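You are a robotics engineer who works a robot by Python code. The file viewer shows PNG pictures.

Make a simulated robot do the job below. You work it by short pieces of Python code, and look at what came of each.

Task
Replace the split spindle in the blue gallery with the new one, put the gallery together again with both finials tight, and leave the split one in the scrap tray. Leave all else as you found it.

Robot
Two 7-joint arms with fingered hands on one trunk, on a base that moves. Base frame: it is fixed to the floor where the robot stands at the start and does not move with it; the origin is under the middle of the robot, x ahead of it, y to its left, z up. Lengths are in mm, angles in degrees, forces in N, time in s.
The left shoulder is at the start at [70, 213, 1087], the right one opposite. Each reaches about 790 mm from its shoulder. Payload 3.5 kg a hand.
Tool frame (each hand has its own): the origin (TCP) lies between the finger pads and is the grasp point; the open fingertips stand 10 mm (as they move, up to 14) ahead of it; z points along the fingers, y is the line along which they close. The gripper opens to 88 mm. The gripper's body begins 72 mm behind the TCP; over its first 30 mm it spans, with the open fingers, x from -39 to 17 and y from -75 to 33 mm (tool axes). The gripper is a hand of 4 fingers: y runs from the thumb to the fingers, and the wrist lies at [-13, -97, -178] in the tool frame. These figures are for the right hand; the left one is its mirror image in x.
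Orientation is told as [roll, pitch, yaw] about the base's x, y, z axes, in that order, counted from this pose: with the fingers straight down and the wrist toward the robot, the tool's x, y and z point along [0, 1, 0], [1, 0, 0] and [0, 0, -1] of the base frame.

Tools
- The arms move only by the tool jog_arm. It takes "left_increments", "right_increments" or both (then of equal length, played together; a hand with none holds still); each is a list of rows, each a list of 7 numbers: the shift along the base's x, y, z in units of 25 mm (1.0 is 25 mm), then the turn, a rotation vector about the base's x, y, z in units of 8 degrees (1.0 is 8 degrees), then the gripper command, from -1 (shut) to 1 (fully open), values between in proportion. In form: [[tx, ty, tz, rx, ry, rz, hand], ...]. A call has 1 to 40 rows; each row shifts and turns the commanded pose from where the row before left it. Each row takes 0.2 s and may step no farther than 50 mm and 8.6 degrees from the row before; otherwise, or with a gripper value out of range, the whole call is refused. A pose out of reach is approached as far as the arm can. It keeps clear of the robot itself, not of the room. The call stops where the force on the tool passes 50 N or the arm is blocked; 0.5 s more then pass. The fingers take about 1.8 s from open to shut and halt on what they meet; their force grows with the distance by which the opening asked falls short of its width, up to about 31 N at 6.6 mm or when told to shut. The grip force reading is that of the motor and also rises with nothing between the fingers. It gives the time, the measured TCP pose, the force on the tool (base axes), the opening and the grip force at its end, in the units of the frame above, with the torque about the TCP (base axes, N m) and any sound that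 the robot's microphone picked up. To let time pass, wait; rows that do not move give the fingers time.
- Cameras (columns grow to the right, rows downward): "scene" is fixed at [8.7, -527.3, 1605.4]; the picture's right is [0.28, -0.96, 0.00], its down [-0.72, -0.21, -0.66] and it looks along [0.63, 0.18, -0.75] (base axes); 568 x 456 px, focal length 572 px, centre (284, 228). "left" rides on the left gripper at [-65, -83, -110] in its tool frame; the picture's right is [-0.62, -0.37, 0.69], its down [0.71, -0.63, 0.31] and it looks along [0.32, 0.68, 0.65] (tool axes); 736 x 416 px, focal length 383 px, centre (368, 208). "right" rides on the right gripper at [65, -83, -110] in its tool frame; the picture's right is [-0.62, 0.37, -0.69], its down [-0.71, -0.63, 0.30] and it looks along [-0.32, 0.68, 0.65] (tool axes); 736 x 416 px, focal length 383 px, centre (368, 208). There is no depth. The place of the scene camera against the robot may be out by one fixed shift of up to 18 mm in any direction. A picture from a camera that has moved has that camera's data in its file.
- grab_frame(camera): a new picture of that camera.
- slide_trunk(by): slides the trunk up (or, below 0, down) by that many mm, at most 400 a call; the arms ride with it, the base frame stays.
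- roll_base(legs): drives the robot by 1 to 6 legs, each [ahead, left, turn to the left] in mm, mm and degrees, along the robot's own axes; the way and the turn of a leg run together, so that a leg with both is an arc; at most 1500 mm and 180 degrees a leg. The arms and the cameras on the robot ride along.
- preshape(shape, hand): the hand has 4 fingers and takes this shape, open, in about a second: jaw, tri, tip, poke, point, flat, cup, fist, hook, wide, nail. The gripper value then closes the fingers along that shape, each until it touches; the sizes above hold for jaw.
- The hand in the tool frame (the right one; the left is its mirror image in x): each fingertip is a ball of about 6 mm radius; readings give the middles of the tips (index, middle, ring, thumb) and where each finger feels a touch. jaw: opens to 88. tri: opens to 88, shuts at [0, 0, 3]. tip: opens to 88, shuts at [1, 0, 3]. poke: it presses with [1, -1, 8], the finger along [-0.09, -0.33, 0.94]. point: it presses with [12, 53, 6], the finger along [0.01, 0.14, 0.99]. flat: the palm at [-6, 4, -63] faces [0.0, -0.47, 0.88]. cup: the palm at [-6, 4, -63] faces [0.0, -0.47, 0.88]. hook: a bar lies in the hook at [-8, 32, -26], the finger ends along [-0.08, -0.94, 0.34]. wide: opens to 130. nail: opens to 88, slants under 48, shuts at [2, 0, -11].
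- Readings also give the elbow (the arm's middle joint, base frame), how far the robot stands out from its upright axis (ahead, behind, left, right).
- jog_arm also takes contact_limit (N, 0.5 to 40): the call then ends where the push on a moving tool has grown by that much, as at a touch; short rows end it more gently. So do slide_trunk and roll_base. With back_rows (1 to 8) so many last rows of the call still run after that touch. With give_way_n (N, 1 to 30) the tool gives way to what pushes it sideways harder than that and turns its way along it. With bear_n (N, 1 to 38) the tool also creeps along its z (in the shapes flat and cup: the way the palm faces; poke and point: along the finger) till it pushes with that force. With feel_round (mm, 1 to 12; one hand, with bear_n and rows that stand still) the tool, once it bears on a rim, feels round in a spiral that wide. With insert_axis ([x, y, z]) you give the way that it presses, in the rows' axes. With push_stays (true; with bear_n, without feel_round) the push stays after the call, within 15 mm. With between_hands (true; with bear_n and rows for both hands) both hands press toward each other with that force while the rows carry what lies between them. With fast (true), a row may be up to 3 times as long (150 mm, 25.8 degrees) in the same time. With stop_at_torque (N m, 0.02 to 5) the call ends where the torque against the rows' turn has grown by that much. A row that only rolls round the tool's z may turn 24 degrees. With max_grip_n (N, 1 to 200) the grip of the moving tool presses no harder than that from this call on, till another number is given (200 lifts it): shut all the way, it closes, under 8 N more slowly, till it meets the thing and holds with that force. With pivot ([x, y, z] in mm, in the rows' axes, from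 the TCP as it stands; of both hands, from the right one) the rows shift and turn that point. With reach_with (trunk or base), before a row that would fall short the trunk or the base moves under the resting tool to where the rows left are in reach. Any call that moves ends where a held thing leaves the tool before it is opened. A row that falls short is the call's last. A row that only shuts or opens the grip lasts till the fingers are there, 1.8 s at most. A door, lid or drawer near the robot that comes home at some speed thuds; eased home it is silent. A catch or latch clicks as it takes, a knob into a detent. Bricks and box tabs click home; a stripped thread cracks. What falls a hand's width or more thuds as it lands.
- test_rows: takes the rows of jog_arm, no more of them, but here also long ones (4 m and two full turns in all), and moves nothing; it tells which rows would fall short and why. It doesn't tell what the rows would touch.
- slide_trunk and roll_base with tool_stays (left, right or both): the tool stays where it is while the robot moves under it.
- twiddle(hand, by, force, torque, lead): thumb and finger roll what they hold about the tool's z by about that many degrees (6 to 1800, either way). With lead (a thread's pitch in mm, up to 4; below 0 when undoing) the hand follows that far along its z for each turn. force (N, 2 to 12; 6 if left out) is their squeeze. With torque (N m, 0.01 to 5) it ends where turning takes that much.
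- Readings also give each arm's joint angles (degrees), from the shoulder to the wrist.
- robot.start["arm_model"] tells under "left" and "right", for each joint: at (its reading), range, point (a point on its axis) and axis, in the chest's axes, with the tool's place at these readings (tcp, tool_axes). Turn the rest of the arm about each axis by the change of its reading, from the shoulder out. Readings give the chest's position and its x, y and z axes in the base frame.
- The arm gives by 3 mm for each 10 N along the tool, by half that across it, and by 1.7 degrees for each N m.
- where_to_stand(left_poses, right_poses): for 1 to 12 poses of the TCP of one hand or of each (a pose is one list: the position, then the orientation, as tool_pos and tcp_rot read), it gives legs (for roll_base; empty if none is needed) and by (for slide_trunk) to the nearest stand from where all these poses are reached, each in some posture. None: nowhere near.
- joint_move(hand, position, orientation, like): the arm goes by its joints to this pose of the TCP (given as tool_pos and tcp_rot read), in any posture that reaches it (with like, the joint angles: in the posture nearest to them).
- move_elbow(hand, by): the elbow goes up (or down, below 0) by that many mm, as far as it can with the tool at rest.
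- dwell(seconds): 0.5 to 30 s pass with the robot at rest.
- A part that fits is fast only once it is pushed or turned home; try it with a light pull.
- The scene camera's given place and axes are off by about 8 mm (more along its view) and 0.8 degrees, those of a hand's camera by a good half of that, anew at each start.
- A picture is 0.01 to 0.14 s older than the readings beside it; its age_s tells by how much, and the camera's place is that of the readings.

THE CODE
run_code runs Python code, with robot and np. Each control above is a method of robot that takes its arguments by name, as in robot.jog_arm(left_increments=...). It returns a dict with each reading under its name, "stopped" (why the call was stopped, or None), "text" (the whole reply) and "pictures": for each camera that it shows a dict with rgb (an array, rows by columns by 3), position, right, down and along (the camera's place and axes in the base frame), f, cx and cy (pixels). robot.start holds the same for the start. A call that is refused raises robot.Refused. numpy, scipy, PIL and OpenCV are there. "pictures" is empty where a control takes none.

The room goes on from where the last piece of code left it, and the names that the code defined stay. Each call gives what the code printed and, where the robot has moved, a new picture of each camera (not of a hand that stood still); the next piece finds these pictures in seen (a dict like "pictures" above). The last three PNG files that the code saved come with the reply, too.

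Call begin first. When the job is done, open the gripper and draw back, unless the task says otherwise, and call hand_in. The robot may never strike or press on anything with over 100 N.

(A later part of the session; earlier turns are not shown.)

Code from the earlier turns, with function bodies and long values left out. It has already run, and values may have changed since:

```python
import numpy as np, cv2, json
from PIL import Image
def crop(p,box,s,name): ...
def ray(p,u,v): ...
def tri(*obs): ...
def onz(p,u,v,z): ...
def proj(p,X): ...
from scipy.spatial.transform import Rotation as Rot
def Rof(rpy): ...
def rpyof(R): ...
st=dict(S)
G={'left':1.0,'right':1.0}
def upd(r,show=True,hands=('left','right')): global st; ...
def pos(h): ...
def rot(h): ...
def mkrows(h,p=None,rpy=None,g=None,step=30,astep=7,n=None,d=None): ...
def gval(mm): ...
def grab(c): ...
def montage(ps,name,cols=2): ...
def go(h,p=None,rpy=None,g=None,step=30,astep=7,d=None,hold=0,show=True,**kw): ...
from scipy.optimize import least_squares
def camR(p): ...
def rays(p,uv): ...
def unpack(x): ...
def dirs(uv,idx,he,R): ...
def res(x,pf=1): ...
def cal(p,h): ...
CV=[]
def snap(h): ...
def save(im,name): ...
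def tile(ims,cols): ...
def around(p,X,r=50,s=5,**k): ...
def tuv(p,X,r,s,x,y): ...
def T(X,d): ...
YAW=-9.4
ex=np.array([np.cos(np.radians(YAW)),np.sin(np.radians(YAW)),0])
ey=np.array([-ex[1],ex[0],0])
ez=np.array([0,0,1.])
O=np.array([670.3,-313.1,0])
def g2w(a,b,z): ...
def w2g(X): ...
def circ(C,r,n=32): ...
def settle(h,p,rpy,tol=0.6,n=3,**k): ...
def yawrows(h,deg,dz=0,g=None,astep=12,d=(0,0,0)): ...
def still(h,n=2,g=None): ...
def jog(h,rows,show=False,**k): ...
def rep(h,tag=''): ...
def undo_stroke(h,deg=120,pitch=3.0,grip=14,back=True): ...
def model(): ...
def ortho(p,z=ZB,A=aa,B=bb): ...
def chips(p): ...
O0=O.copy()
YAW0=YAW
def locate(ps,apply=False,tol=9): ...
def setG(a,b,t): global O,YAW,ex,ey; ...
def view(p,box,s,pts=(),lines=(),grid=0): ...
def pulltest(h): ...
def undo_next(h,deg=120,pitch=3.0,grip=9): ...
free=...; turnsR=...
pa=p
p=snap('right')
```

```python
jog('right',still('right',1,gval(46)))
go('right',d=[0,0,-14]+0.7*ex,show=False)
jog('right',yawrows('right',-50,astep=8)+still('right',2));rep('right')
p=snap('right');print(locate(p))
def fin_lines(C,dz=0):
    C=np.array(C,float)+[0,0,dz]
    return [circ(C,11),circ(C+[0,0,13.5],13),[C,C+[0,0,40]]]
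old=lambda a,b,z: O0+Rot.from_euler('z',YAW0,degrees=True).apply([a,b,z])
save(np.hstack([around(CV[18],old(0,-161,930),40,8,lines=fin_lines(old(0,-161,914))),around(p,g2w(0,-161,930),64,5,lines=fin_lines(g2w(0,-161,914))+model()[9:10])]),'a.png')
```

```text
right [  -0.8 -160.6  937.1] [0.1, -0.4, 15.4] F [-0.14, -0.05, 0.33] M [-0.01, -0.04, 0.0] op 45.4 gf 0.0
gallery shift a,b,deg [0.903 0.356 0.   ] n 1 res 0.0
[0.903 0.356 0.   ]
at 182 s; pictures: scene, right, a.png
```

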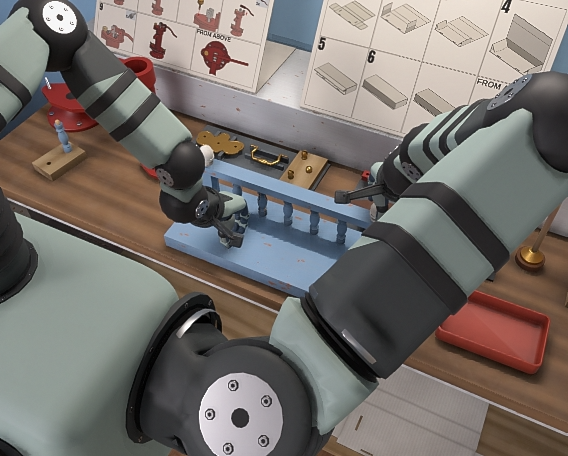

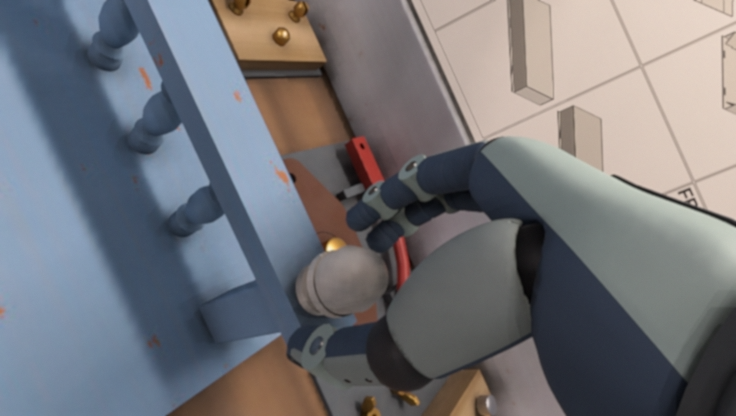

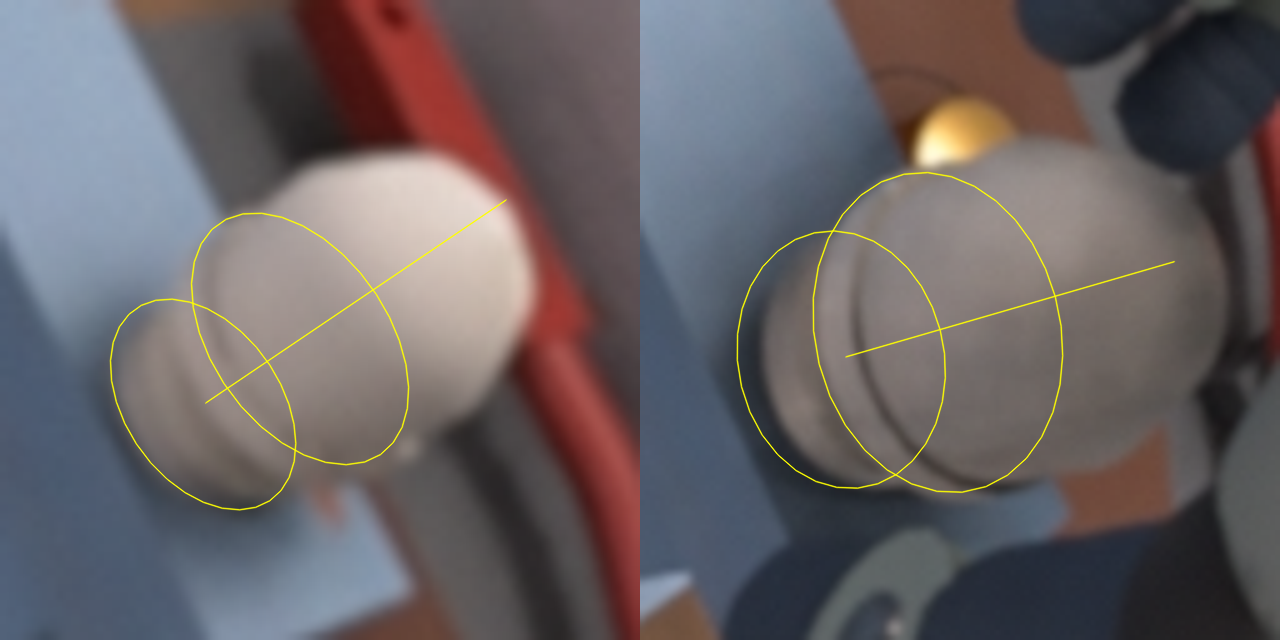

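```python
jog('right',yawrows('right',50,astep=8,d=0.6*ex)+still('right',1))
for i in range(5):
    free=undo_next('right',pitch=1.5,grip=10);turnsR+=120
    if free: break
print(free,turnsR)
p=snap('right');locate(p);save(around(p,g2w(0,-161,930),100,4,lines=fin_lines(g2w(0,-161,914))),'a.png')
```

```text
turned right [  -0.2 -160.6  936.7] [0.1, -0.4, 65.1] F [-0.66, 1.75, 0.87] M [0.0, -0.03, 0.0] op 15.7 gf 9.3
    touch [[6.1, 10.3, 4.4], [-5.9, 11.4, 3.1], None, [0.9, -12.8, 1.8]]
   pull 0.87 -2.76
turned right [  -2.9 -159.6  936. ] [0.0, -0.4, 65.5] F [-3.33, 0.43, -0.02] M [-0.02, 0.01, -0.01] op 18.3 gf 9.5
    touch [[5.0, 9.4, 3.6], [-7.0, 12.1, 2.6], None, [0.6, -12.3, 1.5]]
   pull -0.02 -2.95
turned right [  -2.3 -162.   937.3] [-0.2, -0.4, 65.4] F [-4.12, 0.57, 0.85] M [-0.01, 0.0, -0.04] op 17.2 gf 9.8
    touch [[5.9, 10.4, 2.9], [-5.9, 12.2, 2.9], None, [-0.1, -12.1, 1.8]]
   pull 0.85 -1.74
turned right [  -1.  -160.8  937.4] [-0.1, -0.3, 65.2] F [-0.59, -0.44, 0.04] M [0.01, -0.01, -0.04] op 18.3 gf 10.2
    touch [[4.6, 10.0, 3.2], [-5.1, 10.6, 2.9], None, [0.2, -13.3, 2.0]]
   pull 0.04 -2.65
turned right [  -2.4 -161.4  937.1] [0.0, -0.2, 65.6] F [-2.89, -0.77, 0.06] M [0.0, 0.02, -0.03] op 18.5 gf 9.6
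    touch [[5.2, 10.1, 3.4], [-6.1, 10.6, 2.8], None, [-0.2, -12.9, 2.2]]
   pull 0.06 -1.17 -4.31
False 1380
gallery shift a,b,deg [0.801 0.414 0.092] n 10 res 0.03
at 257 s; pictures: scene, right, a.png
```

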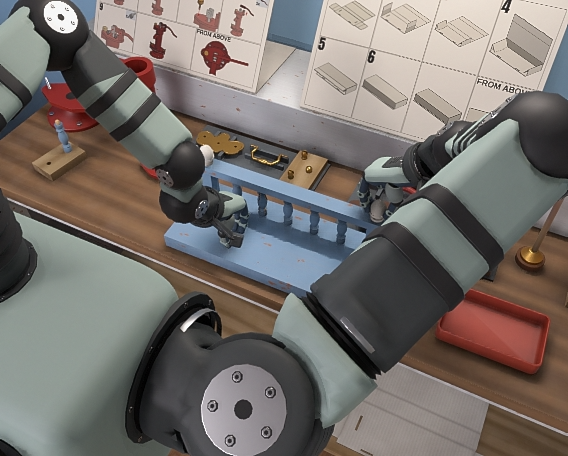

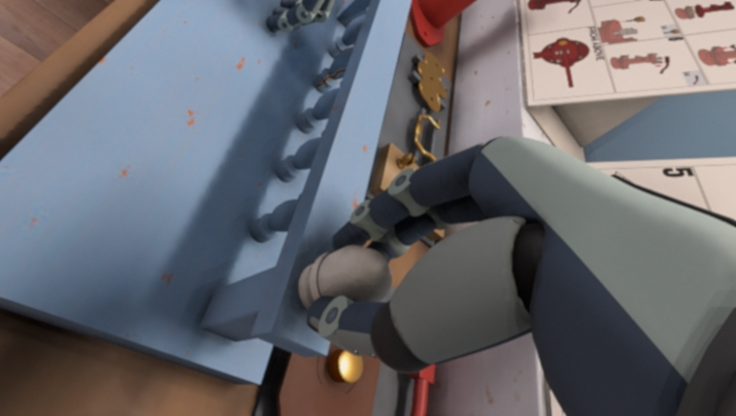

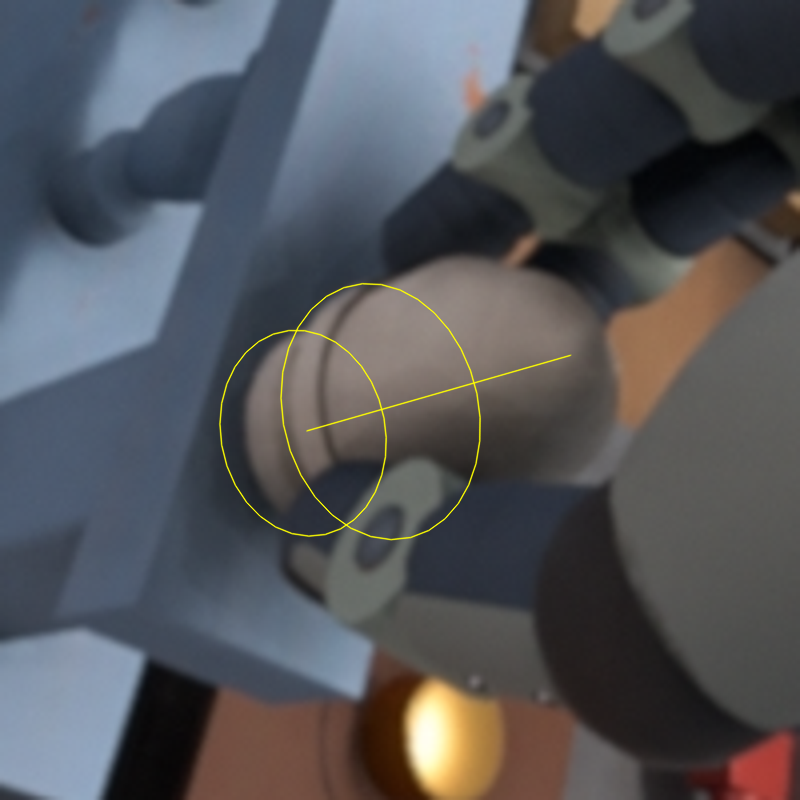

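```python
def reg(p):
    "returns camera moved so that the gallery sits at its nominal pose"
    s=locate(p)
    Rz=Rot.from_euler('z',-s[2],degrees=True).as_matrix();q=dict(p)
    q['position']=O+Rz@(p['position']-O-s[0]*ex-s[1]*ey)
    for k in('right','down','along'): q[k]=Rz@p[k]
    return q
def profile_strip(p,b):
    # sample the picture along the finial's near side, as a map (radius across, height up) on the plane through the axis facing the camera
    C=g2w(0,b,0);n=p['position']-C;n[2]=0;n/=np.linalg.norm(n);t=np.array([-n[1],n[0],0])
    s,z=np.meshgrid(np.arange(-22,22,.1),np.arange(985,890,-.1))
    X=C+s[...,None]*t+z[...,None]*ez;r=X-p['position'];zz=r@p['along']
    im=cv2.remap(p['rgb'],(p['cx']+p['f']*(r@p['right'])/zz-.5).astype(np.float32),(p['cy']+p['f']*(r@p['down'])/zz-.5).astype(np.float32),cv2.INTER_CUBIC)
    for zz in range(895,985,5):
        y=int((985-zz)*10);cv2.line(im,(0,y),(30,y),(0,255,0),1);cv2.line(im,(215,y),(225,y),(0,255,0),1);cv2.putText(im,str(zz),(32,y+4),0,.4,(0,255,0),1)
    return im
save(np.hstack([profile_strip(reg(q),-161) for q in (pa,p)]),'a.png')
```

```text
gallery shift a,b,deg [-0.255 -0.791  0.076] n 10 res 0.08
gallery shift a,b,deg [0.801 0.414 0.092] n 10 res 0.03
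at 257 s; pictures: a.png
```

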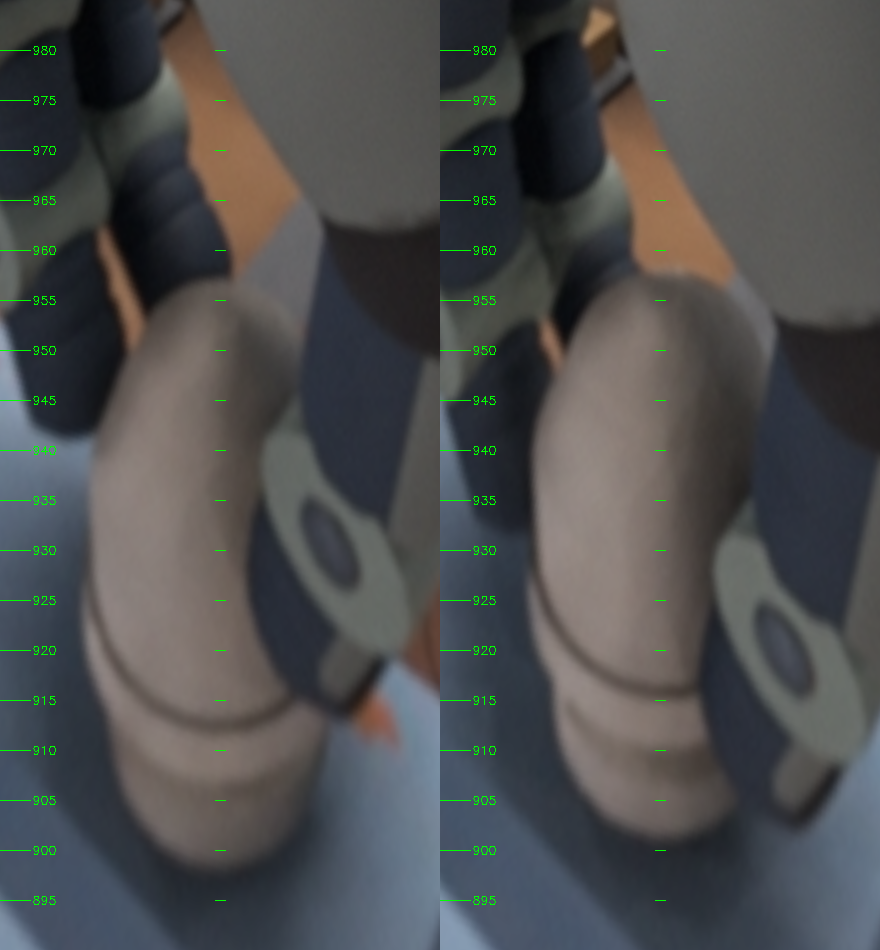

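```python
go('right',d=1.0*ex+0.5*ez,show=False)
for i in range(6):
    free=undo_next('right',pitch=1.25,grip=10);turnsR+=120
    if free: break
print(free,turnsR)
pb=p;p=snap('right');save(np.hstack([profile_strip(reg(q),-161) for q in (pa,pb,p)]),'a.png')
```

```text
turned right [  -0.1 -161.6  938.9] [-0.3, -0.3, 65.4] F [-3.07, 0.26, 0.16] M [-0.01, 0.03, -0.01] op 17.2 gf 10.4
    touch [[6.2, 10.0, 2.7], [-5.8, 11.7, 3.4], None, [-0.2, -11.4, 2.9]]
   pull 0.16 -0.71 -1.1
True 1500
gallery shift a,b,deg [-0.255 -0.791  0.076] n 10 res 0.08
gallery shift a,b,deg [0.801 0.414 0.092] n 10 res 0.03
gallery shift a,b,deg [ 0.082 -1.13  -0.034] n 9 res 0.03
at 273 s; pictures: scene, right, a.png
```

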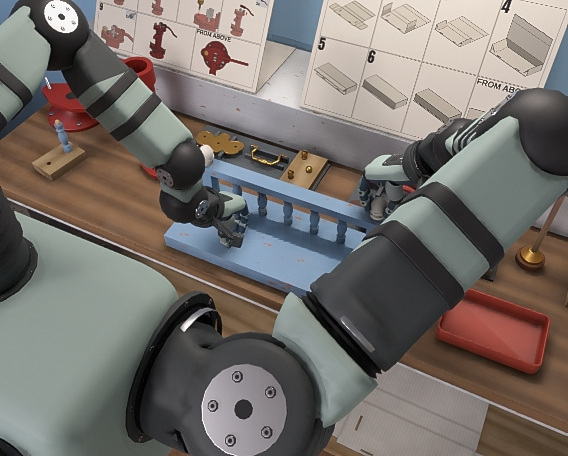

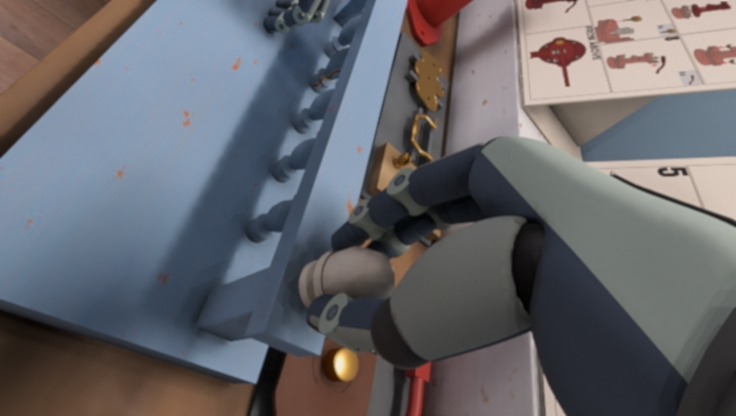

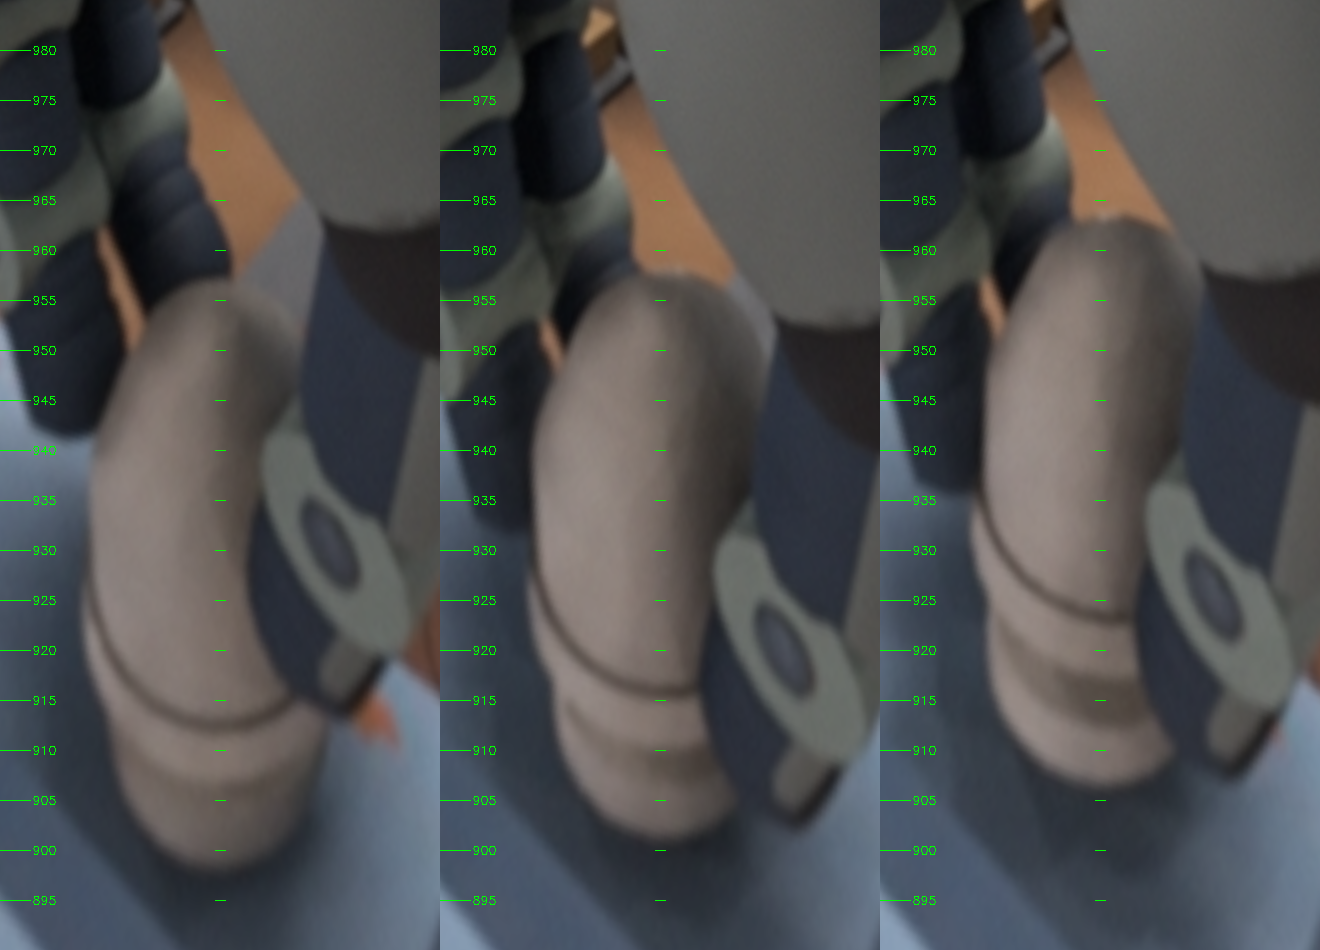

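```python
rep('right')
go('right',d=[-0.6,0,0],show=False)
for i in range(4):
    jog('right',[[0,0,1.5/25,0,0,0,-1]]*2+still('right',3),contact_limit=4);rep('right')
    if st['stopped']: break
p=snap('right');save(around(p,g2w(0,-161,930),100,4),'a.png');print(st.get('right_touch'))
```

```text
right [  -0.8 -160.2  940. ] [-0.2, -0.1, 65.2] F [-2.73, -0.98, -1.1] M [0.01, 0.04, -0.03] op 15.5 gf 10.1
 right [  -1.  -160.4  943.7] [-0.1, 0.0, 65.1] F [-2.0, -1.01, -0.91] M [-0.02, 0.02, 0.01] op 15.7 gf 9.4
 right [  -0.5 -159.5  947.1] [0.0, -0.2, 65.2] F [-0.02, 0.04, -0.11] M [0.0, -0.02, -0.01] op 17.4 gf 6.1
 right [  -0.4 -160.6  949.1] [0.0, -0.2, 65.2] F [-0.08, -0.09, 0.06] M [0.0, 0.01, 0.01] op 17.4 gf 6.6
 right [   0.7 -159.9  953.8] [0.0, -0.2, 65.2] F [0.05, -0.1, 0.19] M [-0.03, 0.0, -0.02] op 17.4 gf 7.3
[[4.7, 9.5, 2.5], [-6.3, 12.2, 3.6], None, [-1.3, -11.8, 3.0]]
at 279 s; pictures: scene, right, a.png
```

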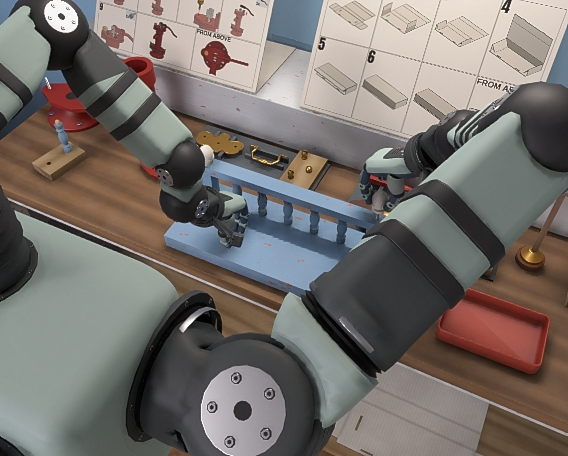

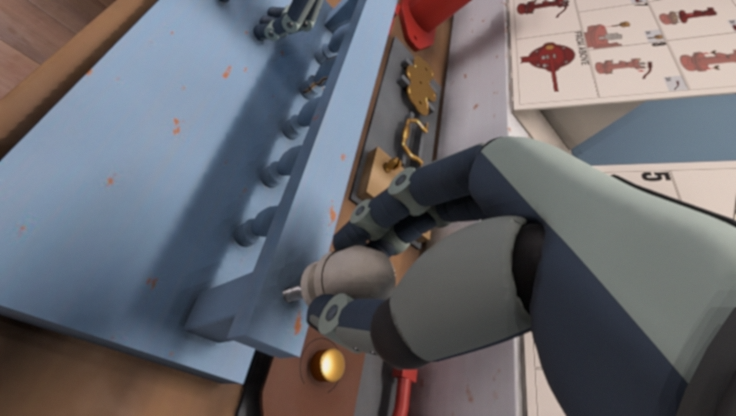

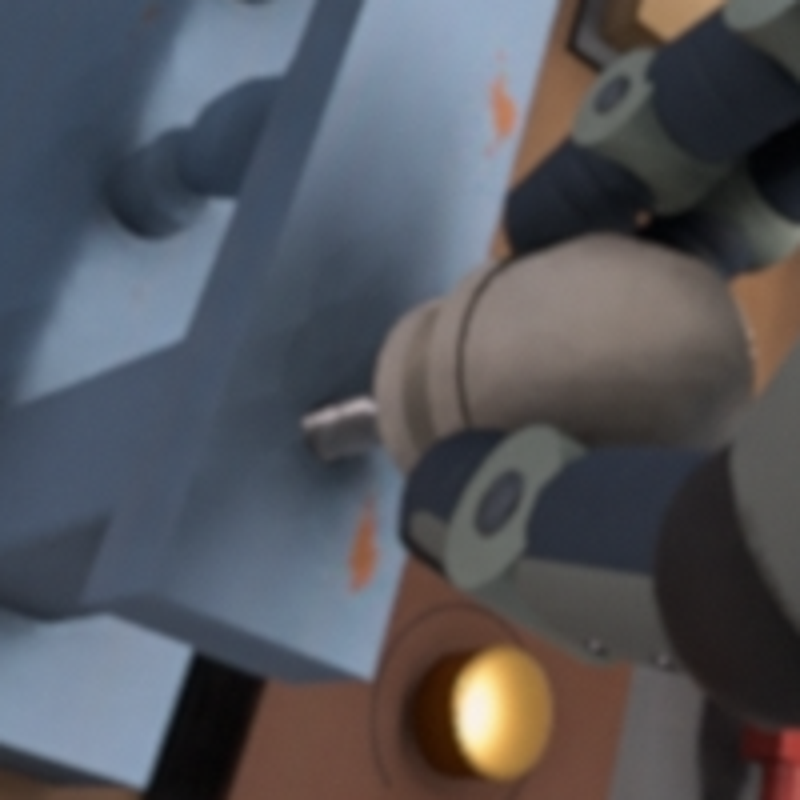

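```python
jog('right',[[0,0,3/25,0,0,0,-1]]*8+still('right',3),contact_limit=4);rep('right')
p=snap('right');save(around(p,g2w(0,-161,940),100,4),'a.png')
def tool_strip(p,side=0,zr=(-40,45)):
    C=p['tp'];zt=p['tr'][:,2];n=p['position']-C;n-=zt*(n@zt);n/=np.linalg.norm(n);t=np.cross(-zt,n)
    s,z=np.meshgrid(np.arange(-25,25,.125),np.arange(zr[0],zr[1],.125))
    X=C+s[...,None]*t+z[...,None]*zt;r=X-p['position'];zz=r@p['along']
    im=cv2.remap(p['rgb'],(p['cx']+p['f']*(r@p['right'])/zz-.5).astype(np.float32),(p['cy']+p['f']*(r@p['down'])/zz-.5).astype(np.float32),cv2.INTER_CUBIC)
    for zz in range(zr[0],zr[1],5):
        y=int((zz-zr[0])*8);cv2.line(im,(0,y),(20,y),(0,255,0),1);cv2.line(im,(197,y),(203,y),(0,255,0),1);cv2.putText(im,str(zz),(22,y+4),0,.4,(0,255,0),1)
    return im
save(np.hstack([tool_strip(q) for q in (pb,p)]),'b.png')
```

```text
right [  -0.6 -160.3  977.1] [0.0, -0.2, 65.2] F [-0.06, 0.12, -0.21] M [0.03, -0.04, -0.01] op 17.7 gf 7.0
at 282 s; pictures: scene, right, a.png, b.png
```

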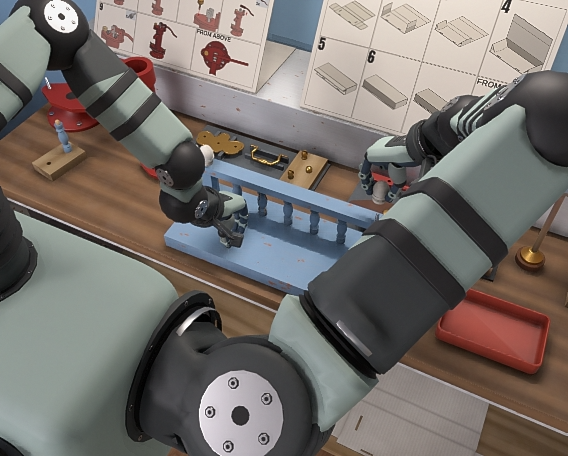

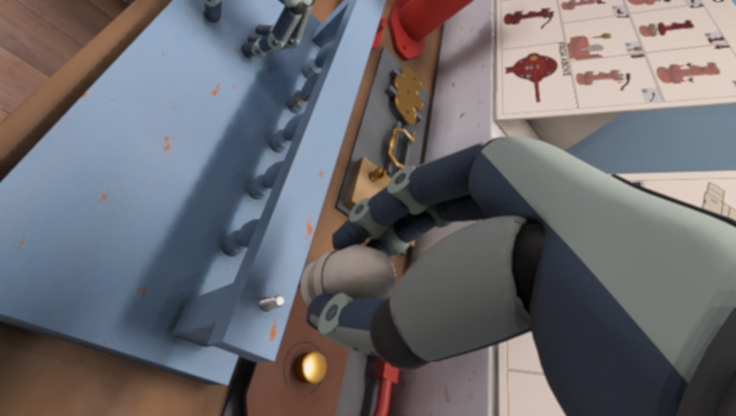

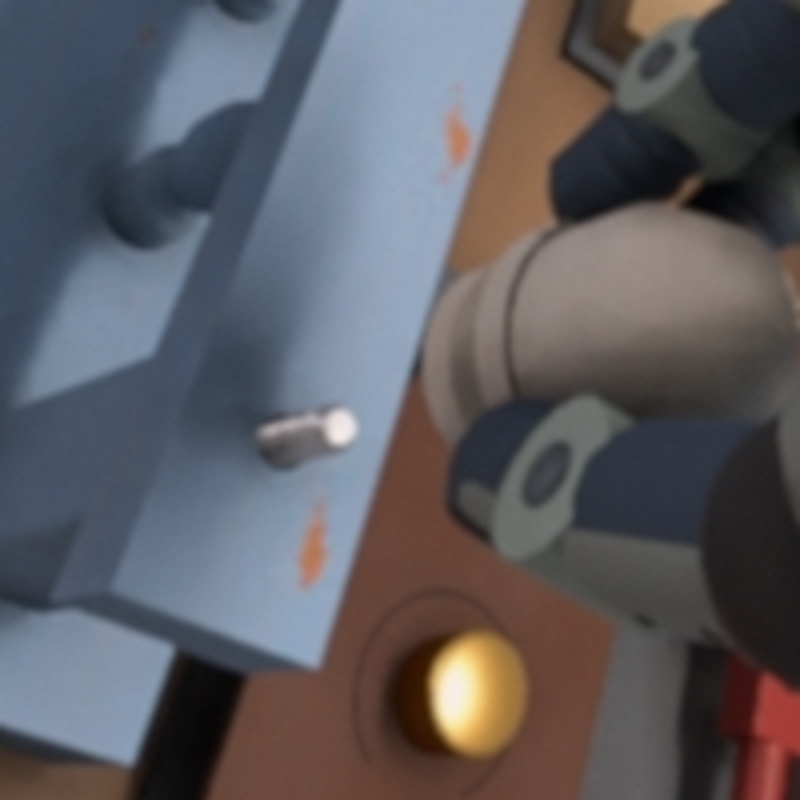

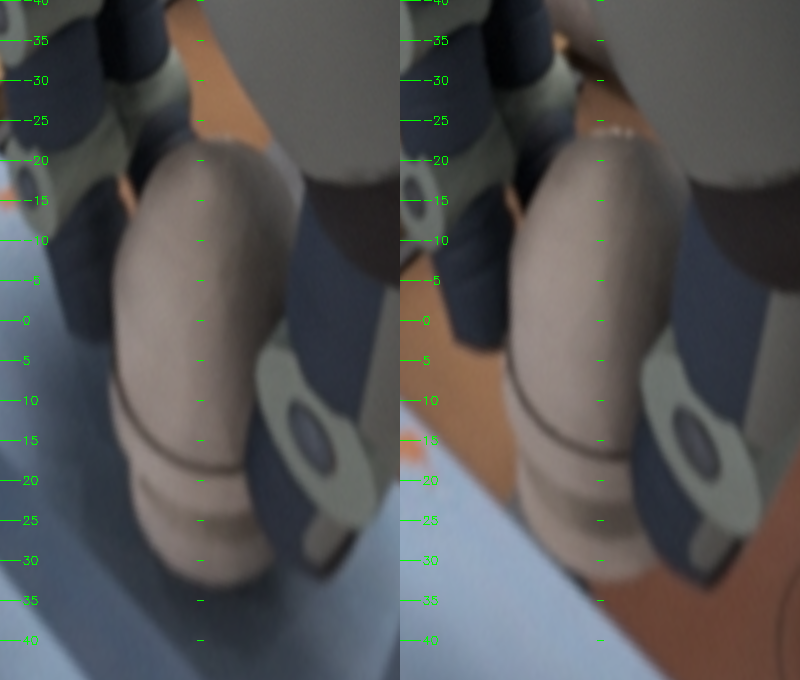

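```python
go('right',g2w(-65,-245,975),(0,0,YAW),step=15,astep=6,show=False)
go('right',g2w(-65,-245,845),(0,0,YAW),step=15,hold=2,show=False);rep('right')
p=snap('right')
jog('right',[[0,0,-1/25,0,0,0,-1]]*35,contact_limit=1.5);rep('right')
jog('right',still('right',4));rep('right');print(st.get('right_touch'))
p=snap('right');save(tool_strip(p),'b.png')
```

```text
right [ -64.8 -244.6  844.5] [0.0, 0.0, -9.0] F [0.02, 0.38, -0.58] M [0.0, 0.0, -0.04] op 18.3 gf 7.2
  !! stopped stopped in row 29 (right hand): the force on the tool changed by as much as was asked; the commanded pose now lies on the row's line, as far along as the tool got
 right [ -63.8 -245.   819.3] [0.1, 0.0, -9.0] F [0.02, 0.38, -0.58] M [0.0, 0.01, 0.02] op 18.3 gf 7.4
 right [ -63.8 -245.1  819.4] [0.0, 0.0, -9.0] F [-0.13, 0.46, 1.21] M [-0.02, 0.01, 0.0] op 18.3 gf 7.0
[[5.1, 9.9, 3.1], [-6.7, 11.9, 3.2], None, [-0.9, -11.5, 2.8]]
at 294 s; pictures: scene, right, left, b.png
```

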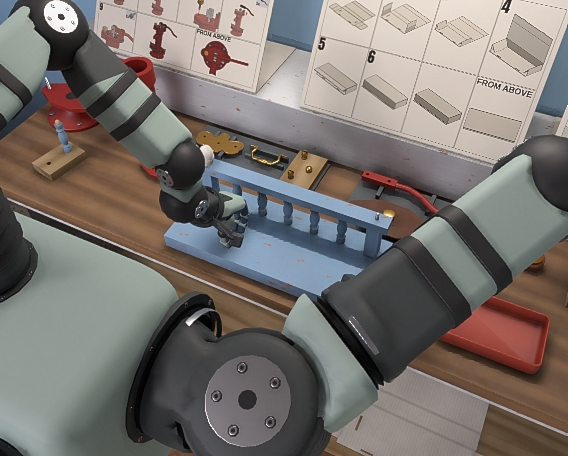

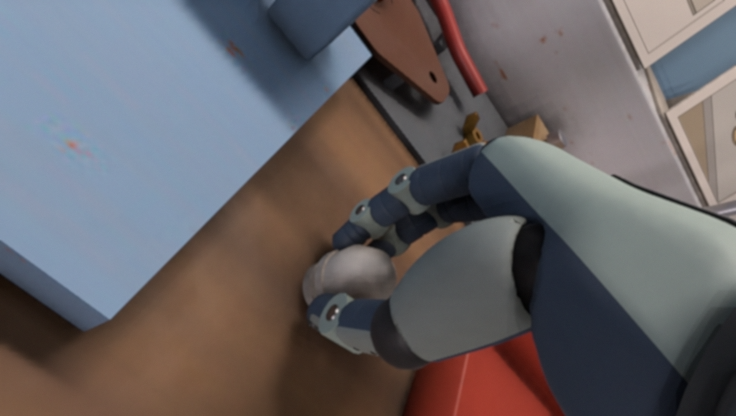

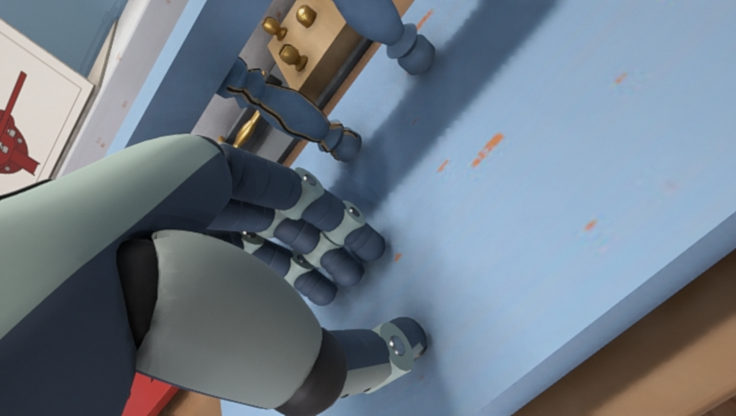

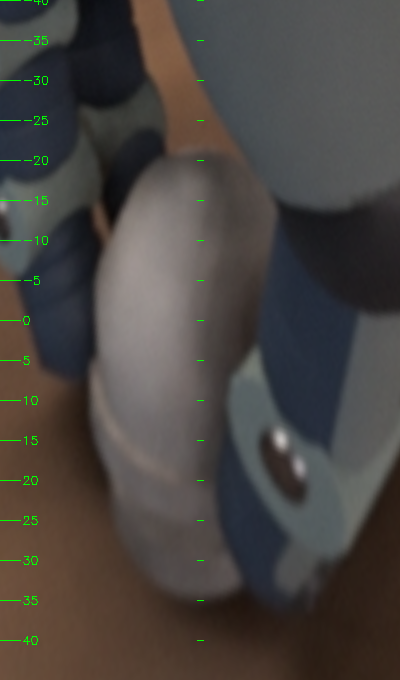

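```python
def open_slow(h,to=46,n=6):
    a=st[h+'_opening']
    G[h]=gval(to)
    return jog(h,[[0,0,0,0,0,0,gval(a+(to-a)*(i+1)/n)] for i in range(n)]+still(h,2))
open_slow('right');rep('right')
p1=snap('right')
go('right',d=[0,0,60],step=12,hold=2,show=False)
p2=snap('right')
save(np.hstack([around(q,g2w(-64,-245,820),60,5,lines=fin_lines(g2w(-64,-245,802))) for q in (p1,p2)]),'a.png')
```

```text
right [ -63.8 -245.2  819. ] [0.1, 0.1, -9.0] F [-0.08, -0.01, 0.13] M [0.0, -0.01, 0.01] op 44.6 gf 0.0
at 299 s; pictures: scene, right, a.png
```

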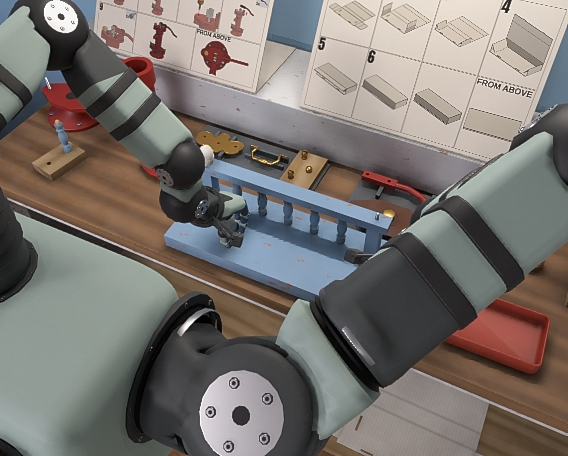

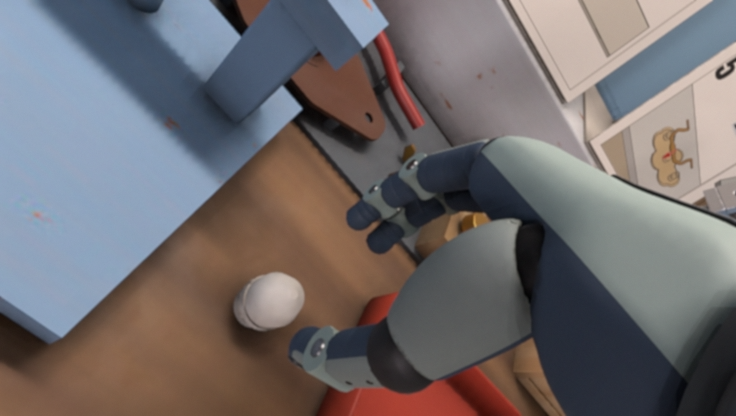

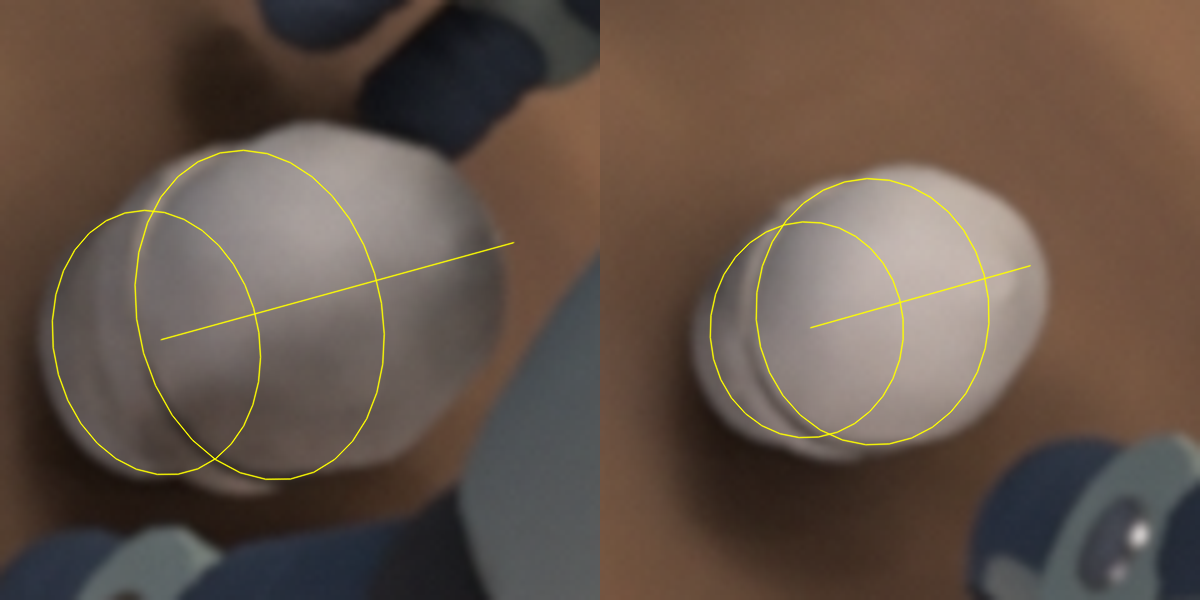

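```python
FRpark=g2w(-65,-245,801)
go('left',d=[0,0,15],step=5,show=False);rep('left')
go('left',g2w(-80,70,990),(0,0,YAW),show=False)
r=robot.preshape(shape='tri',hand='left');upd(r,False);G['left']=1
go('left',g2w(0,161,990),(0,0,YAW),g=gval(46),hold=2,show=False);rep('left')
def hold_base(h,b,a=-80,n=18):
    go(h,g2w(a,b,pos(h)[2]),(0,0,YAW),g=gval(25),show=False)
    go(h,g2w(a,b,850),(0,0,YAW),hold=2,show=False)
    jog(h,[[0,0,-1/25,0,0,0,G[h]]]*20,contact_limit=2);rep(h)
    jog(h,still(h,8),bear_n=n,push_stays=True);rep(h,'holding')
go('right',d=[0,0,20],show=False)
hold_base('right',-70)
pl=snap('left');locate(pl);locate(snap('right'))
save(around(pl,g2w(0,161,930),100,4,lines=fin_lines(g2w(0,161,914))+model()[9:10]),'a.png')
```

```text
left [-80.4  72.7 845.6] [-0.1, -0.1, -9.5] F [0.48, 0.1, 15.17] M [0.05, 0.02, 0.0] op 27.5 gf 0.1
 left [  0.3 161.3 987.8] [-0.1, 0.0, -9.0] F [0.09, 0.46, -0.15] M [-0.04, 0.03, -0.01] op 45.4 gf 0.1
  !! stopped stopped in row 14 (right hand): the force on the tool changed by as much as was asked; the commanded pose now lies on the row's line, as far along as the tool got
 right [-79.6 -69.6 839. ] [0.0, 0.1, -9.0] F [0.42, -0.05, -0.26] M [-0.01, 0.0, 0.0] op 26.2 gf 0.0
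holding right [-81.7 -68.1 836.3] [-0.2, 0.2, -8.9] F [-1.19, -0.37, 16.14] M [0.07, 0.3, 0.03] op 24.2 gf 5.4
few chips 1
gallery shift a,b,deg [-2.772  0.743  0.013] n 5 res 0.15
at 314 s; pictures: scene, right, left, a.png
```

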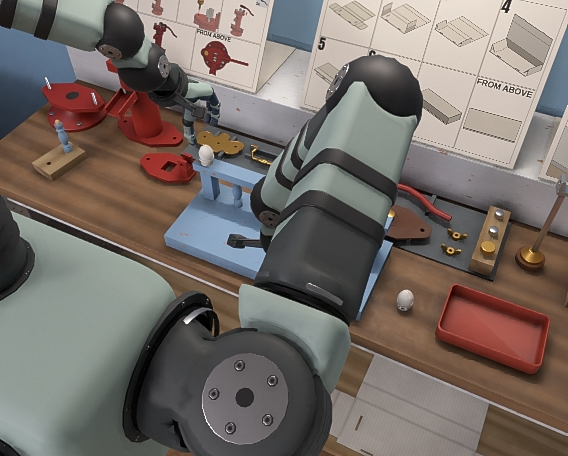

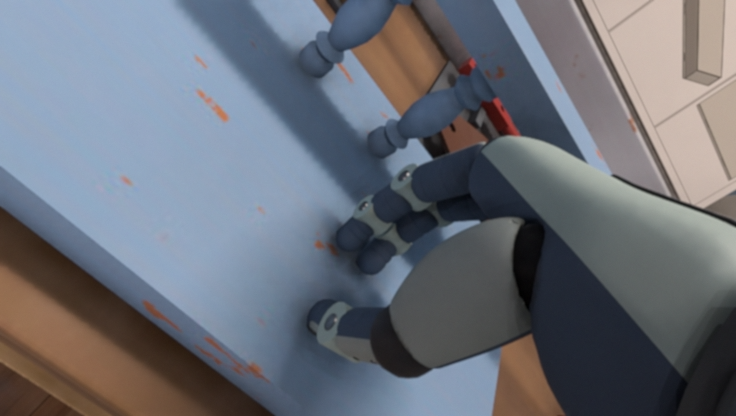

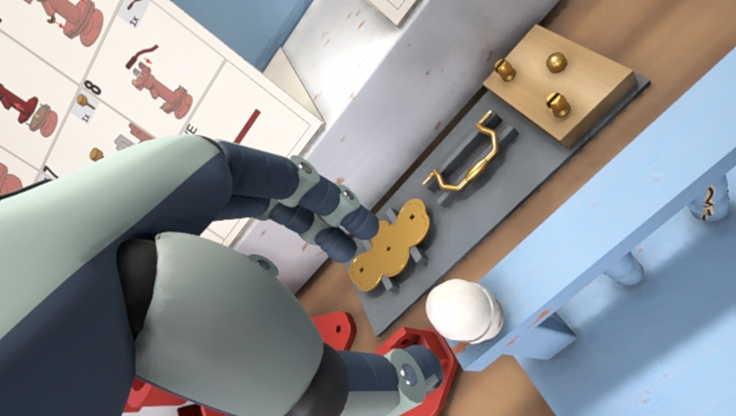

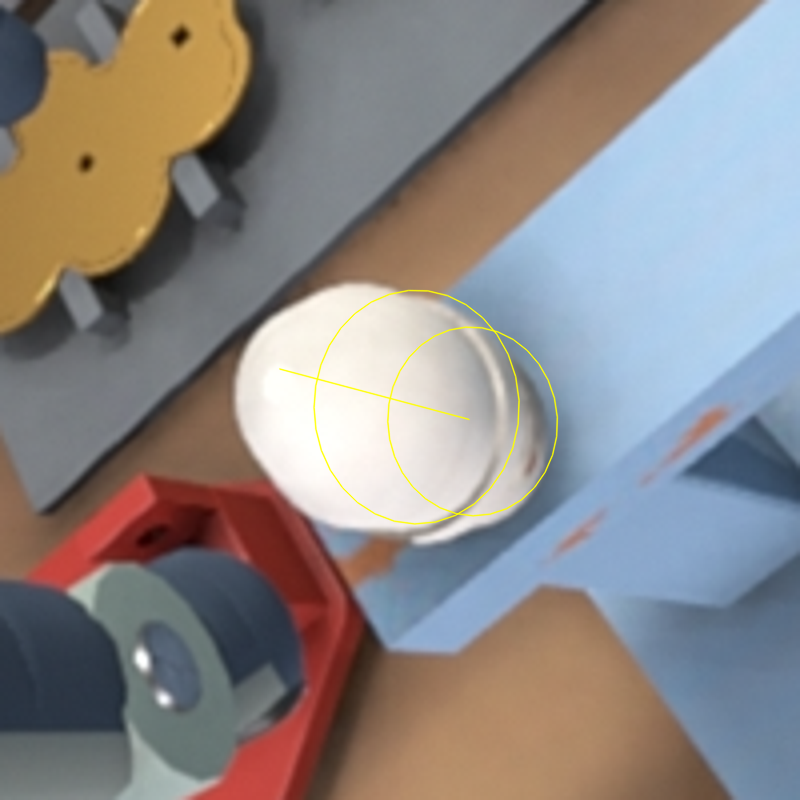

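```python
go('left',g2w(-0.5,162,975),(0,0,-80),hold=2,show=False);rep('left')
go('left',d=[0,0,935.5-pos('left')[2]],step=6,hold=2,show=False,contact_limit=4);rep('left')
pl=snap('left');locate(pl)
jog('left',still('left',3,-1),max_grip_n=9);rep('left','grip');print(st.get('left_touch'))
save(around(pl,g2w(0,161,930),100,4,lines=fin_lines(g2w(0,161,914))),'a.png')
```

```text
left [  0.1 161.4 974.8] [0.1, -0.4, -79.8] F [0.14, -0.25, 0.05] M [0.03, 0.01, 0.02] op 45.7 gf 0.1
 left [  1.1 160.6 934.6] [0.1, -0.4, -79.8] F [-0.34, 0.16, -0.25] M [0.02, 0.04, 0.01] op 45.7 gf 0.0
gallery shift a,b,deg [ 0.653 -1.18   0.087] n 8 res 0.09
grip left [  1.3 160.5 934.5] [0.1, -0.4, -79.8] F [-0.03, -0.2, 0.16] M [0.02, 0.0, -0.01] op 19.0 gf 6.4
[[-5.3, 10.3, 2.9], [6.4, 9.0, 2.5], None, [-0.1, -14.1, 1.8]]
at 322 s; pictures: scene, left, a.png
```

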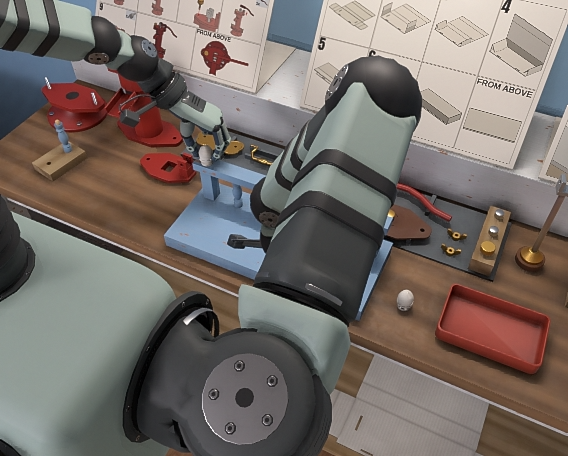

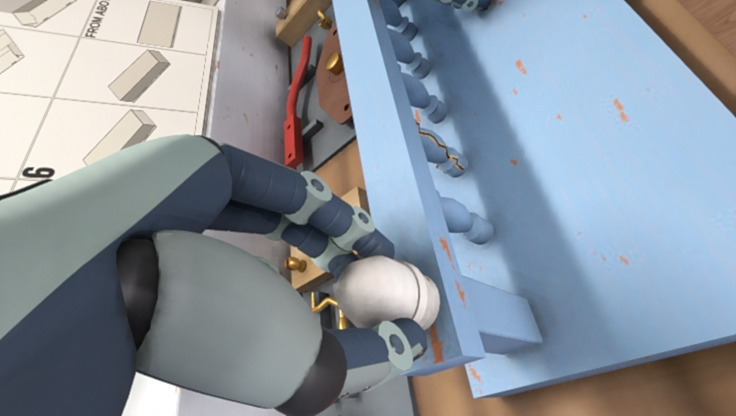

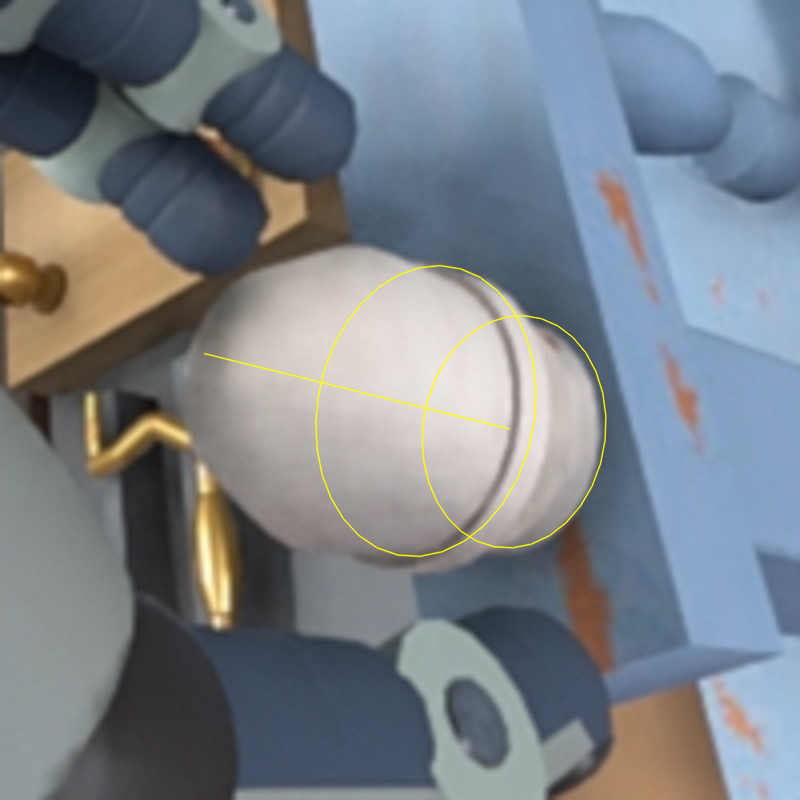

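```python
def touchc(h):
    t=st.get(h+'_touch')
    if not t or t[0] is None or t[1] is None or t[3] is None: return None
    a,b,c=[np.array(t[i][:2]) for i in (0,1,3)]
    s=least_squares(lambda q:[np.linalg.norm(x-q)-12.2 for x in (a,b,c)]+[0.3*(q[0]-c[0]),0.3*(q[0]-(a[0]+b[0])/2)],[0,0]);return s.x
print(touchc('left'))
jog('left',still('left',1,gval(36)))
go('left',d=-1.4*rot('left')[:,1],show=False)
pl0=snap('left')
jog('left',still('left',4,-1),max_grip_n=16);rep('left','grip');print(st.get('left_touch'),touchc('left'))
for i in range(8):
    jog('left',yawrows('left',4,astep=2)+still('left',2));print(st['left_tcp_rot'],st['left_moment'],st['left_mean force'],st['left_grasp_force'])
pl=snap('left');save(np.hstack([around(q,g2w(0,161,930),70,5) for q in (pl0,pl)]),'a.png')
```

```text
[-0.321 -1.351]
grip left [  0.4 161.5 934.2] [0.1, -0.4, -79.8] F [0.16, -0.59, 0.09] M [-0.05, 0.02, -0.02] op 15.3 gf 16.3
[[-5.4, 11.3, 4.4], [6.0, 9.9, 2.8], None, [-0.4, -13.4, 2.3]] [-0.637 -0.539]
[0.0, -0.1, -75.9] [-0.03, 0.0, -0.04] [-0.62, -0.85, -0.38] 16.1
[-0.2, -0.3, -72.0] [0.01, -0.02, -0.02] [-1.09, -0.49, 0.09] 15.7
[-0.1, -0.1, -67.8] [0.0, -0.02, -0.04] [-0.93, -2.18, -0.17] 16.6
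[-0.2, -0.2, -63.8] [-0.01, 0.0, -0.05] [0.74, -2.36, -0.19] 16.0
[-0.3, -0.1, -59.7] [-0.03, -0.01, -0.02] [-0.84, -2.37, -0.01] 15.6
[-0.4, -0.2, -55.8] [0.0, 0.0, -0.04] [-1.65, -1.17, 0.02] 16.3
[-0.1, -0.1, -51.7] [-0.02, 0.03, -0.05] [-1.27, -0.32, -0.06] 15.8
[-0.2, -0.3, -47.9] [-0.01, -0.03, -0.05] [-2.65, 0.04, 0.09] 15.6
at 334 s; pictures: scene, left, a.png
```

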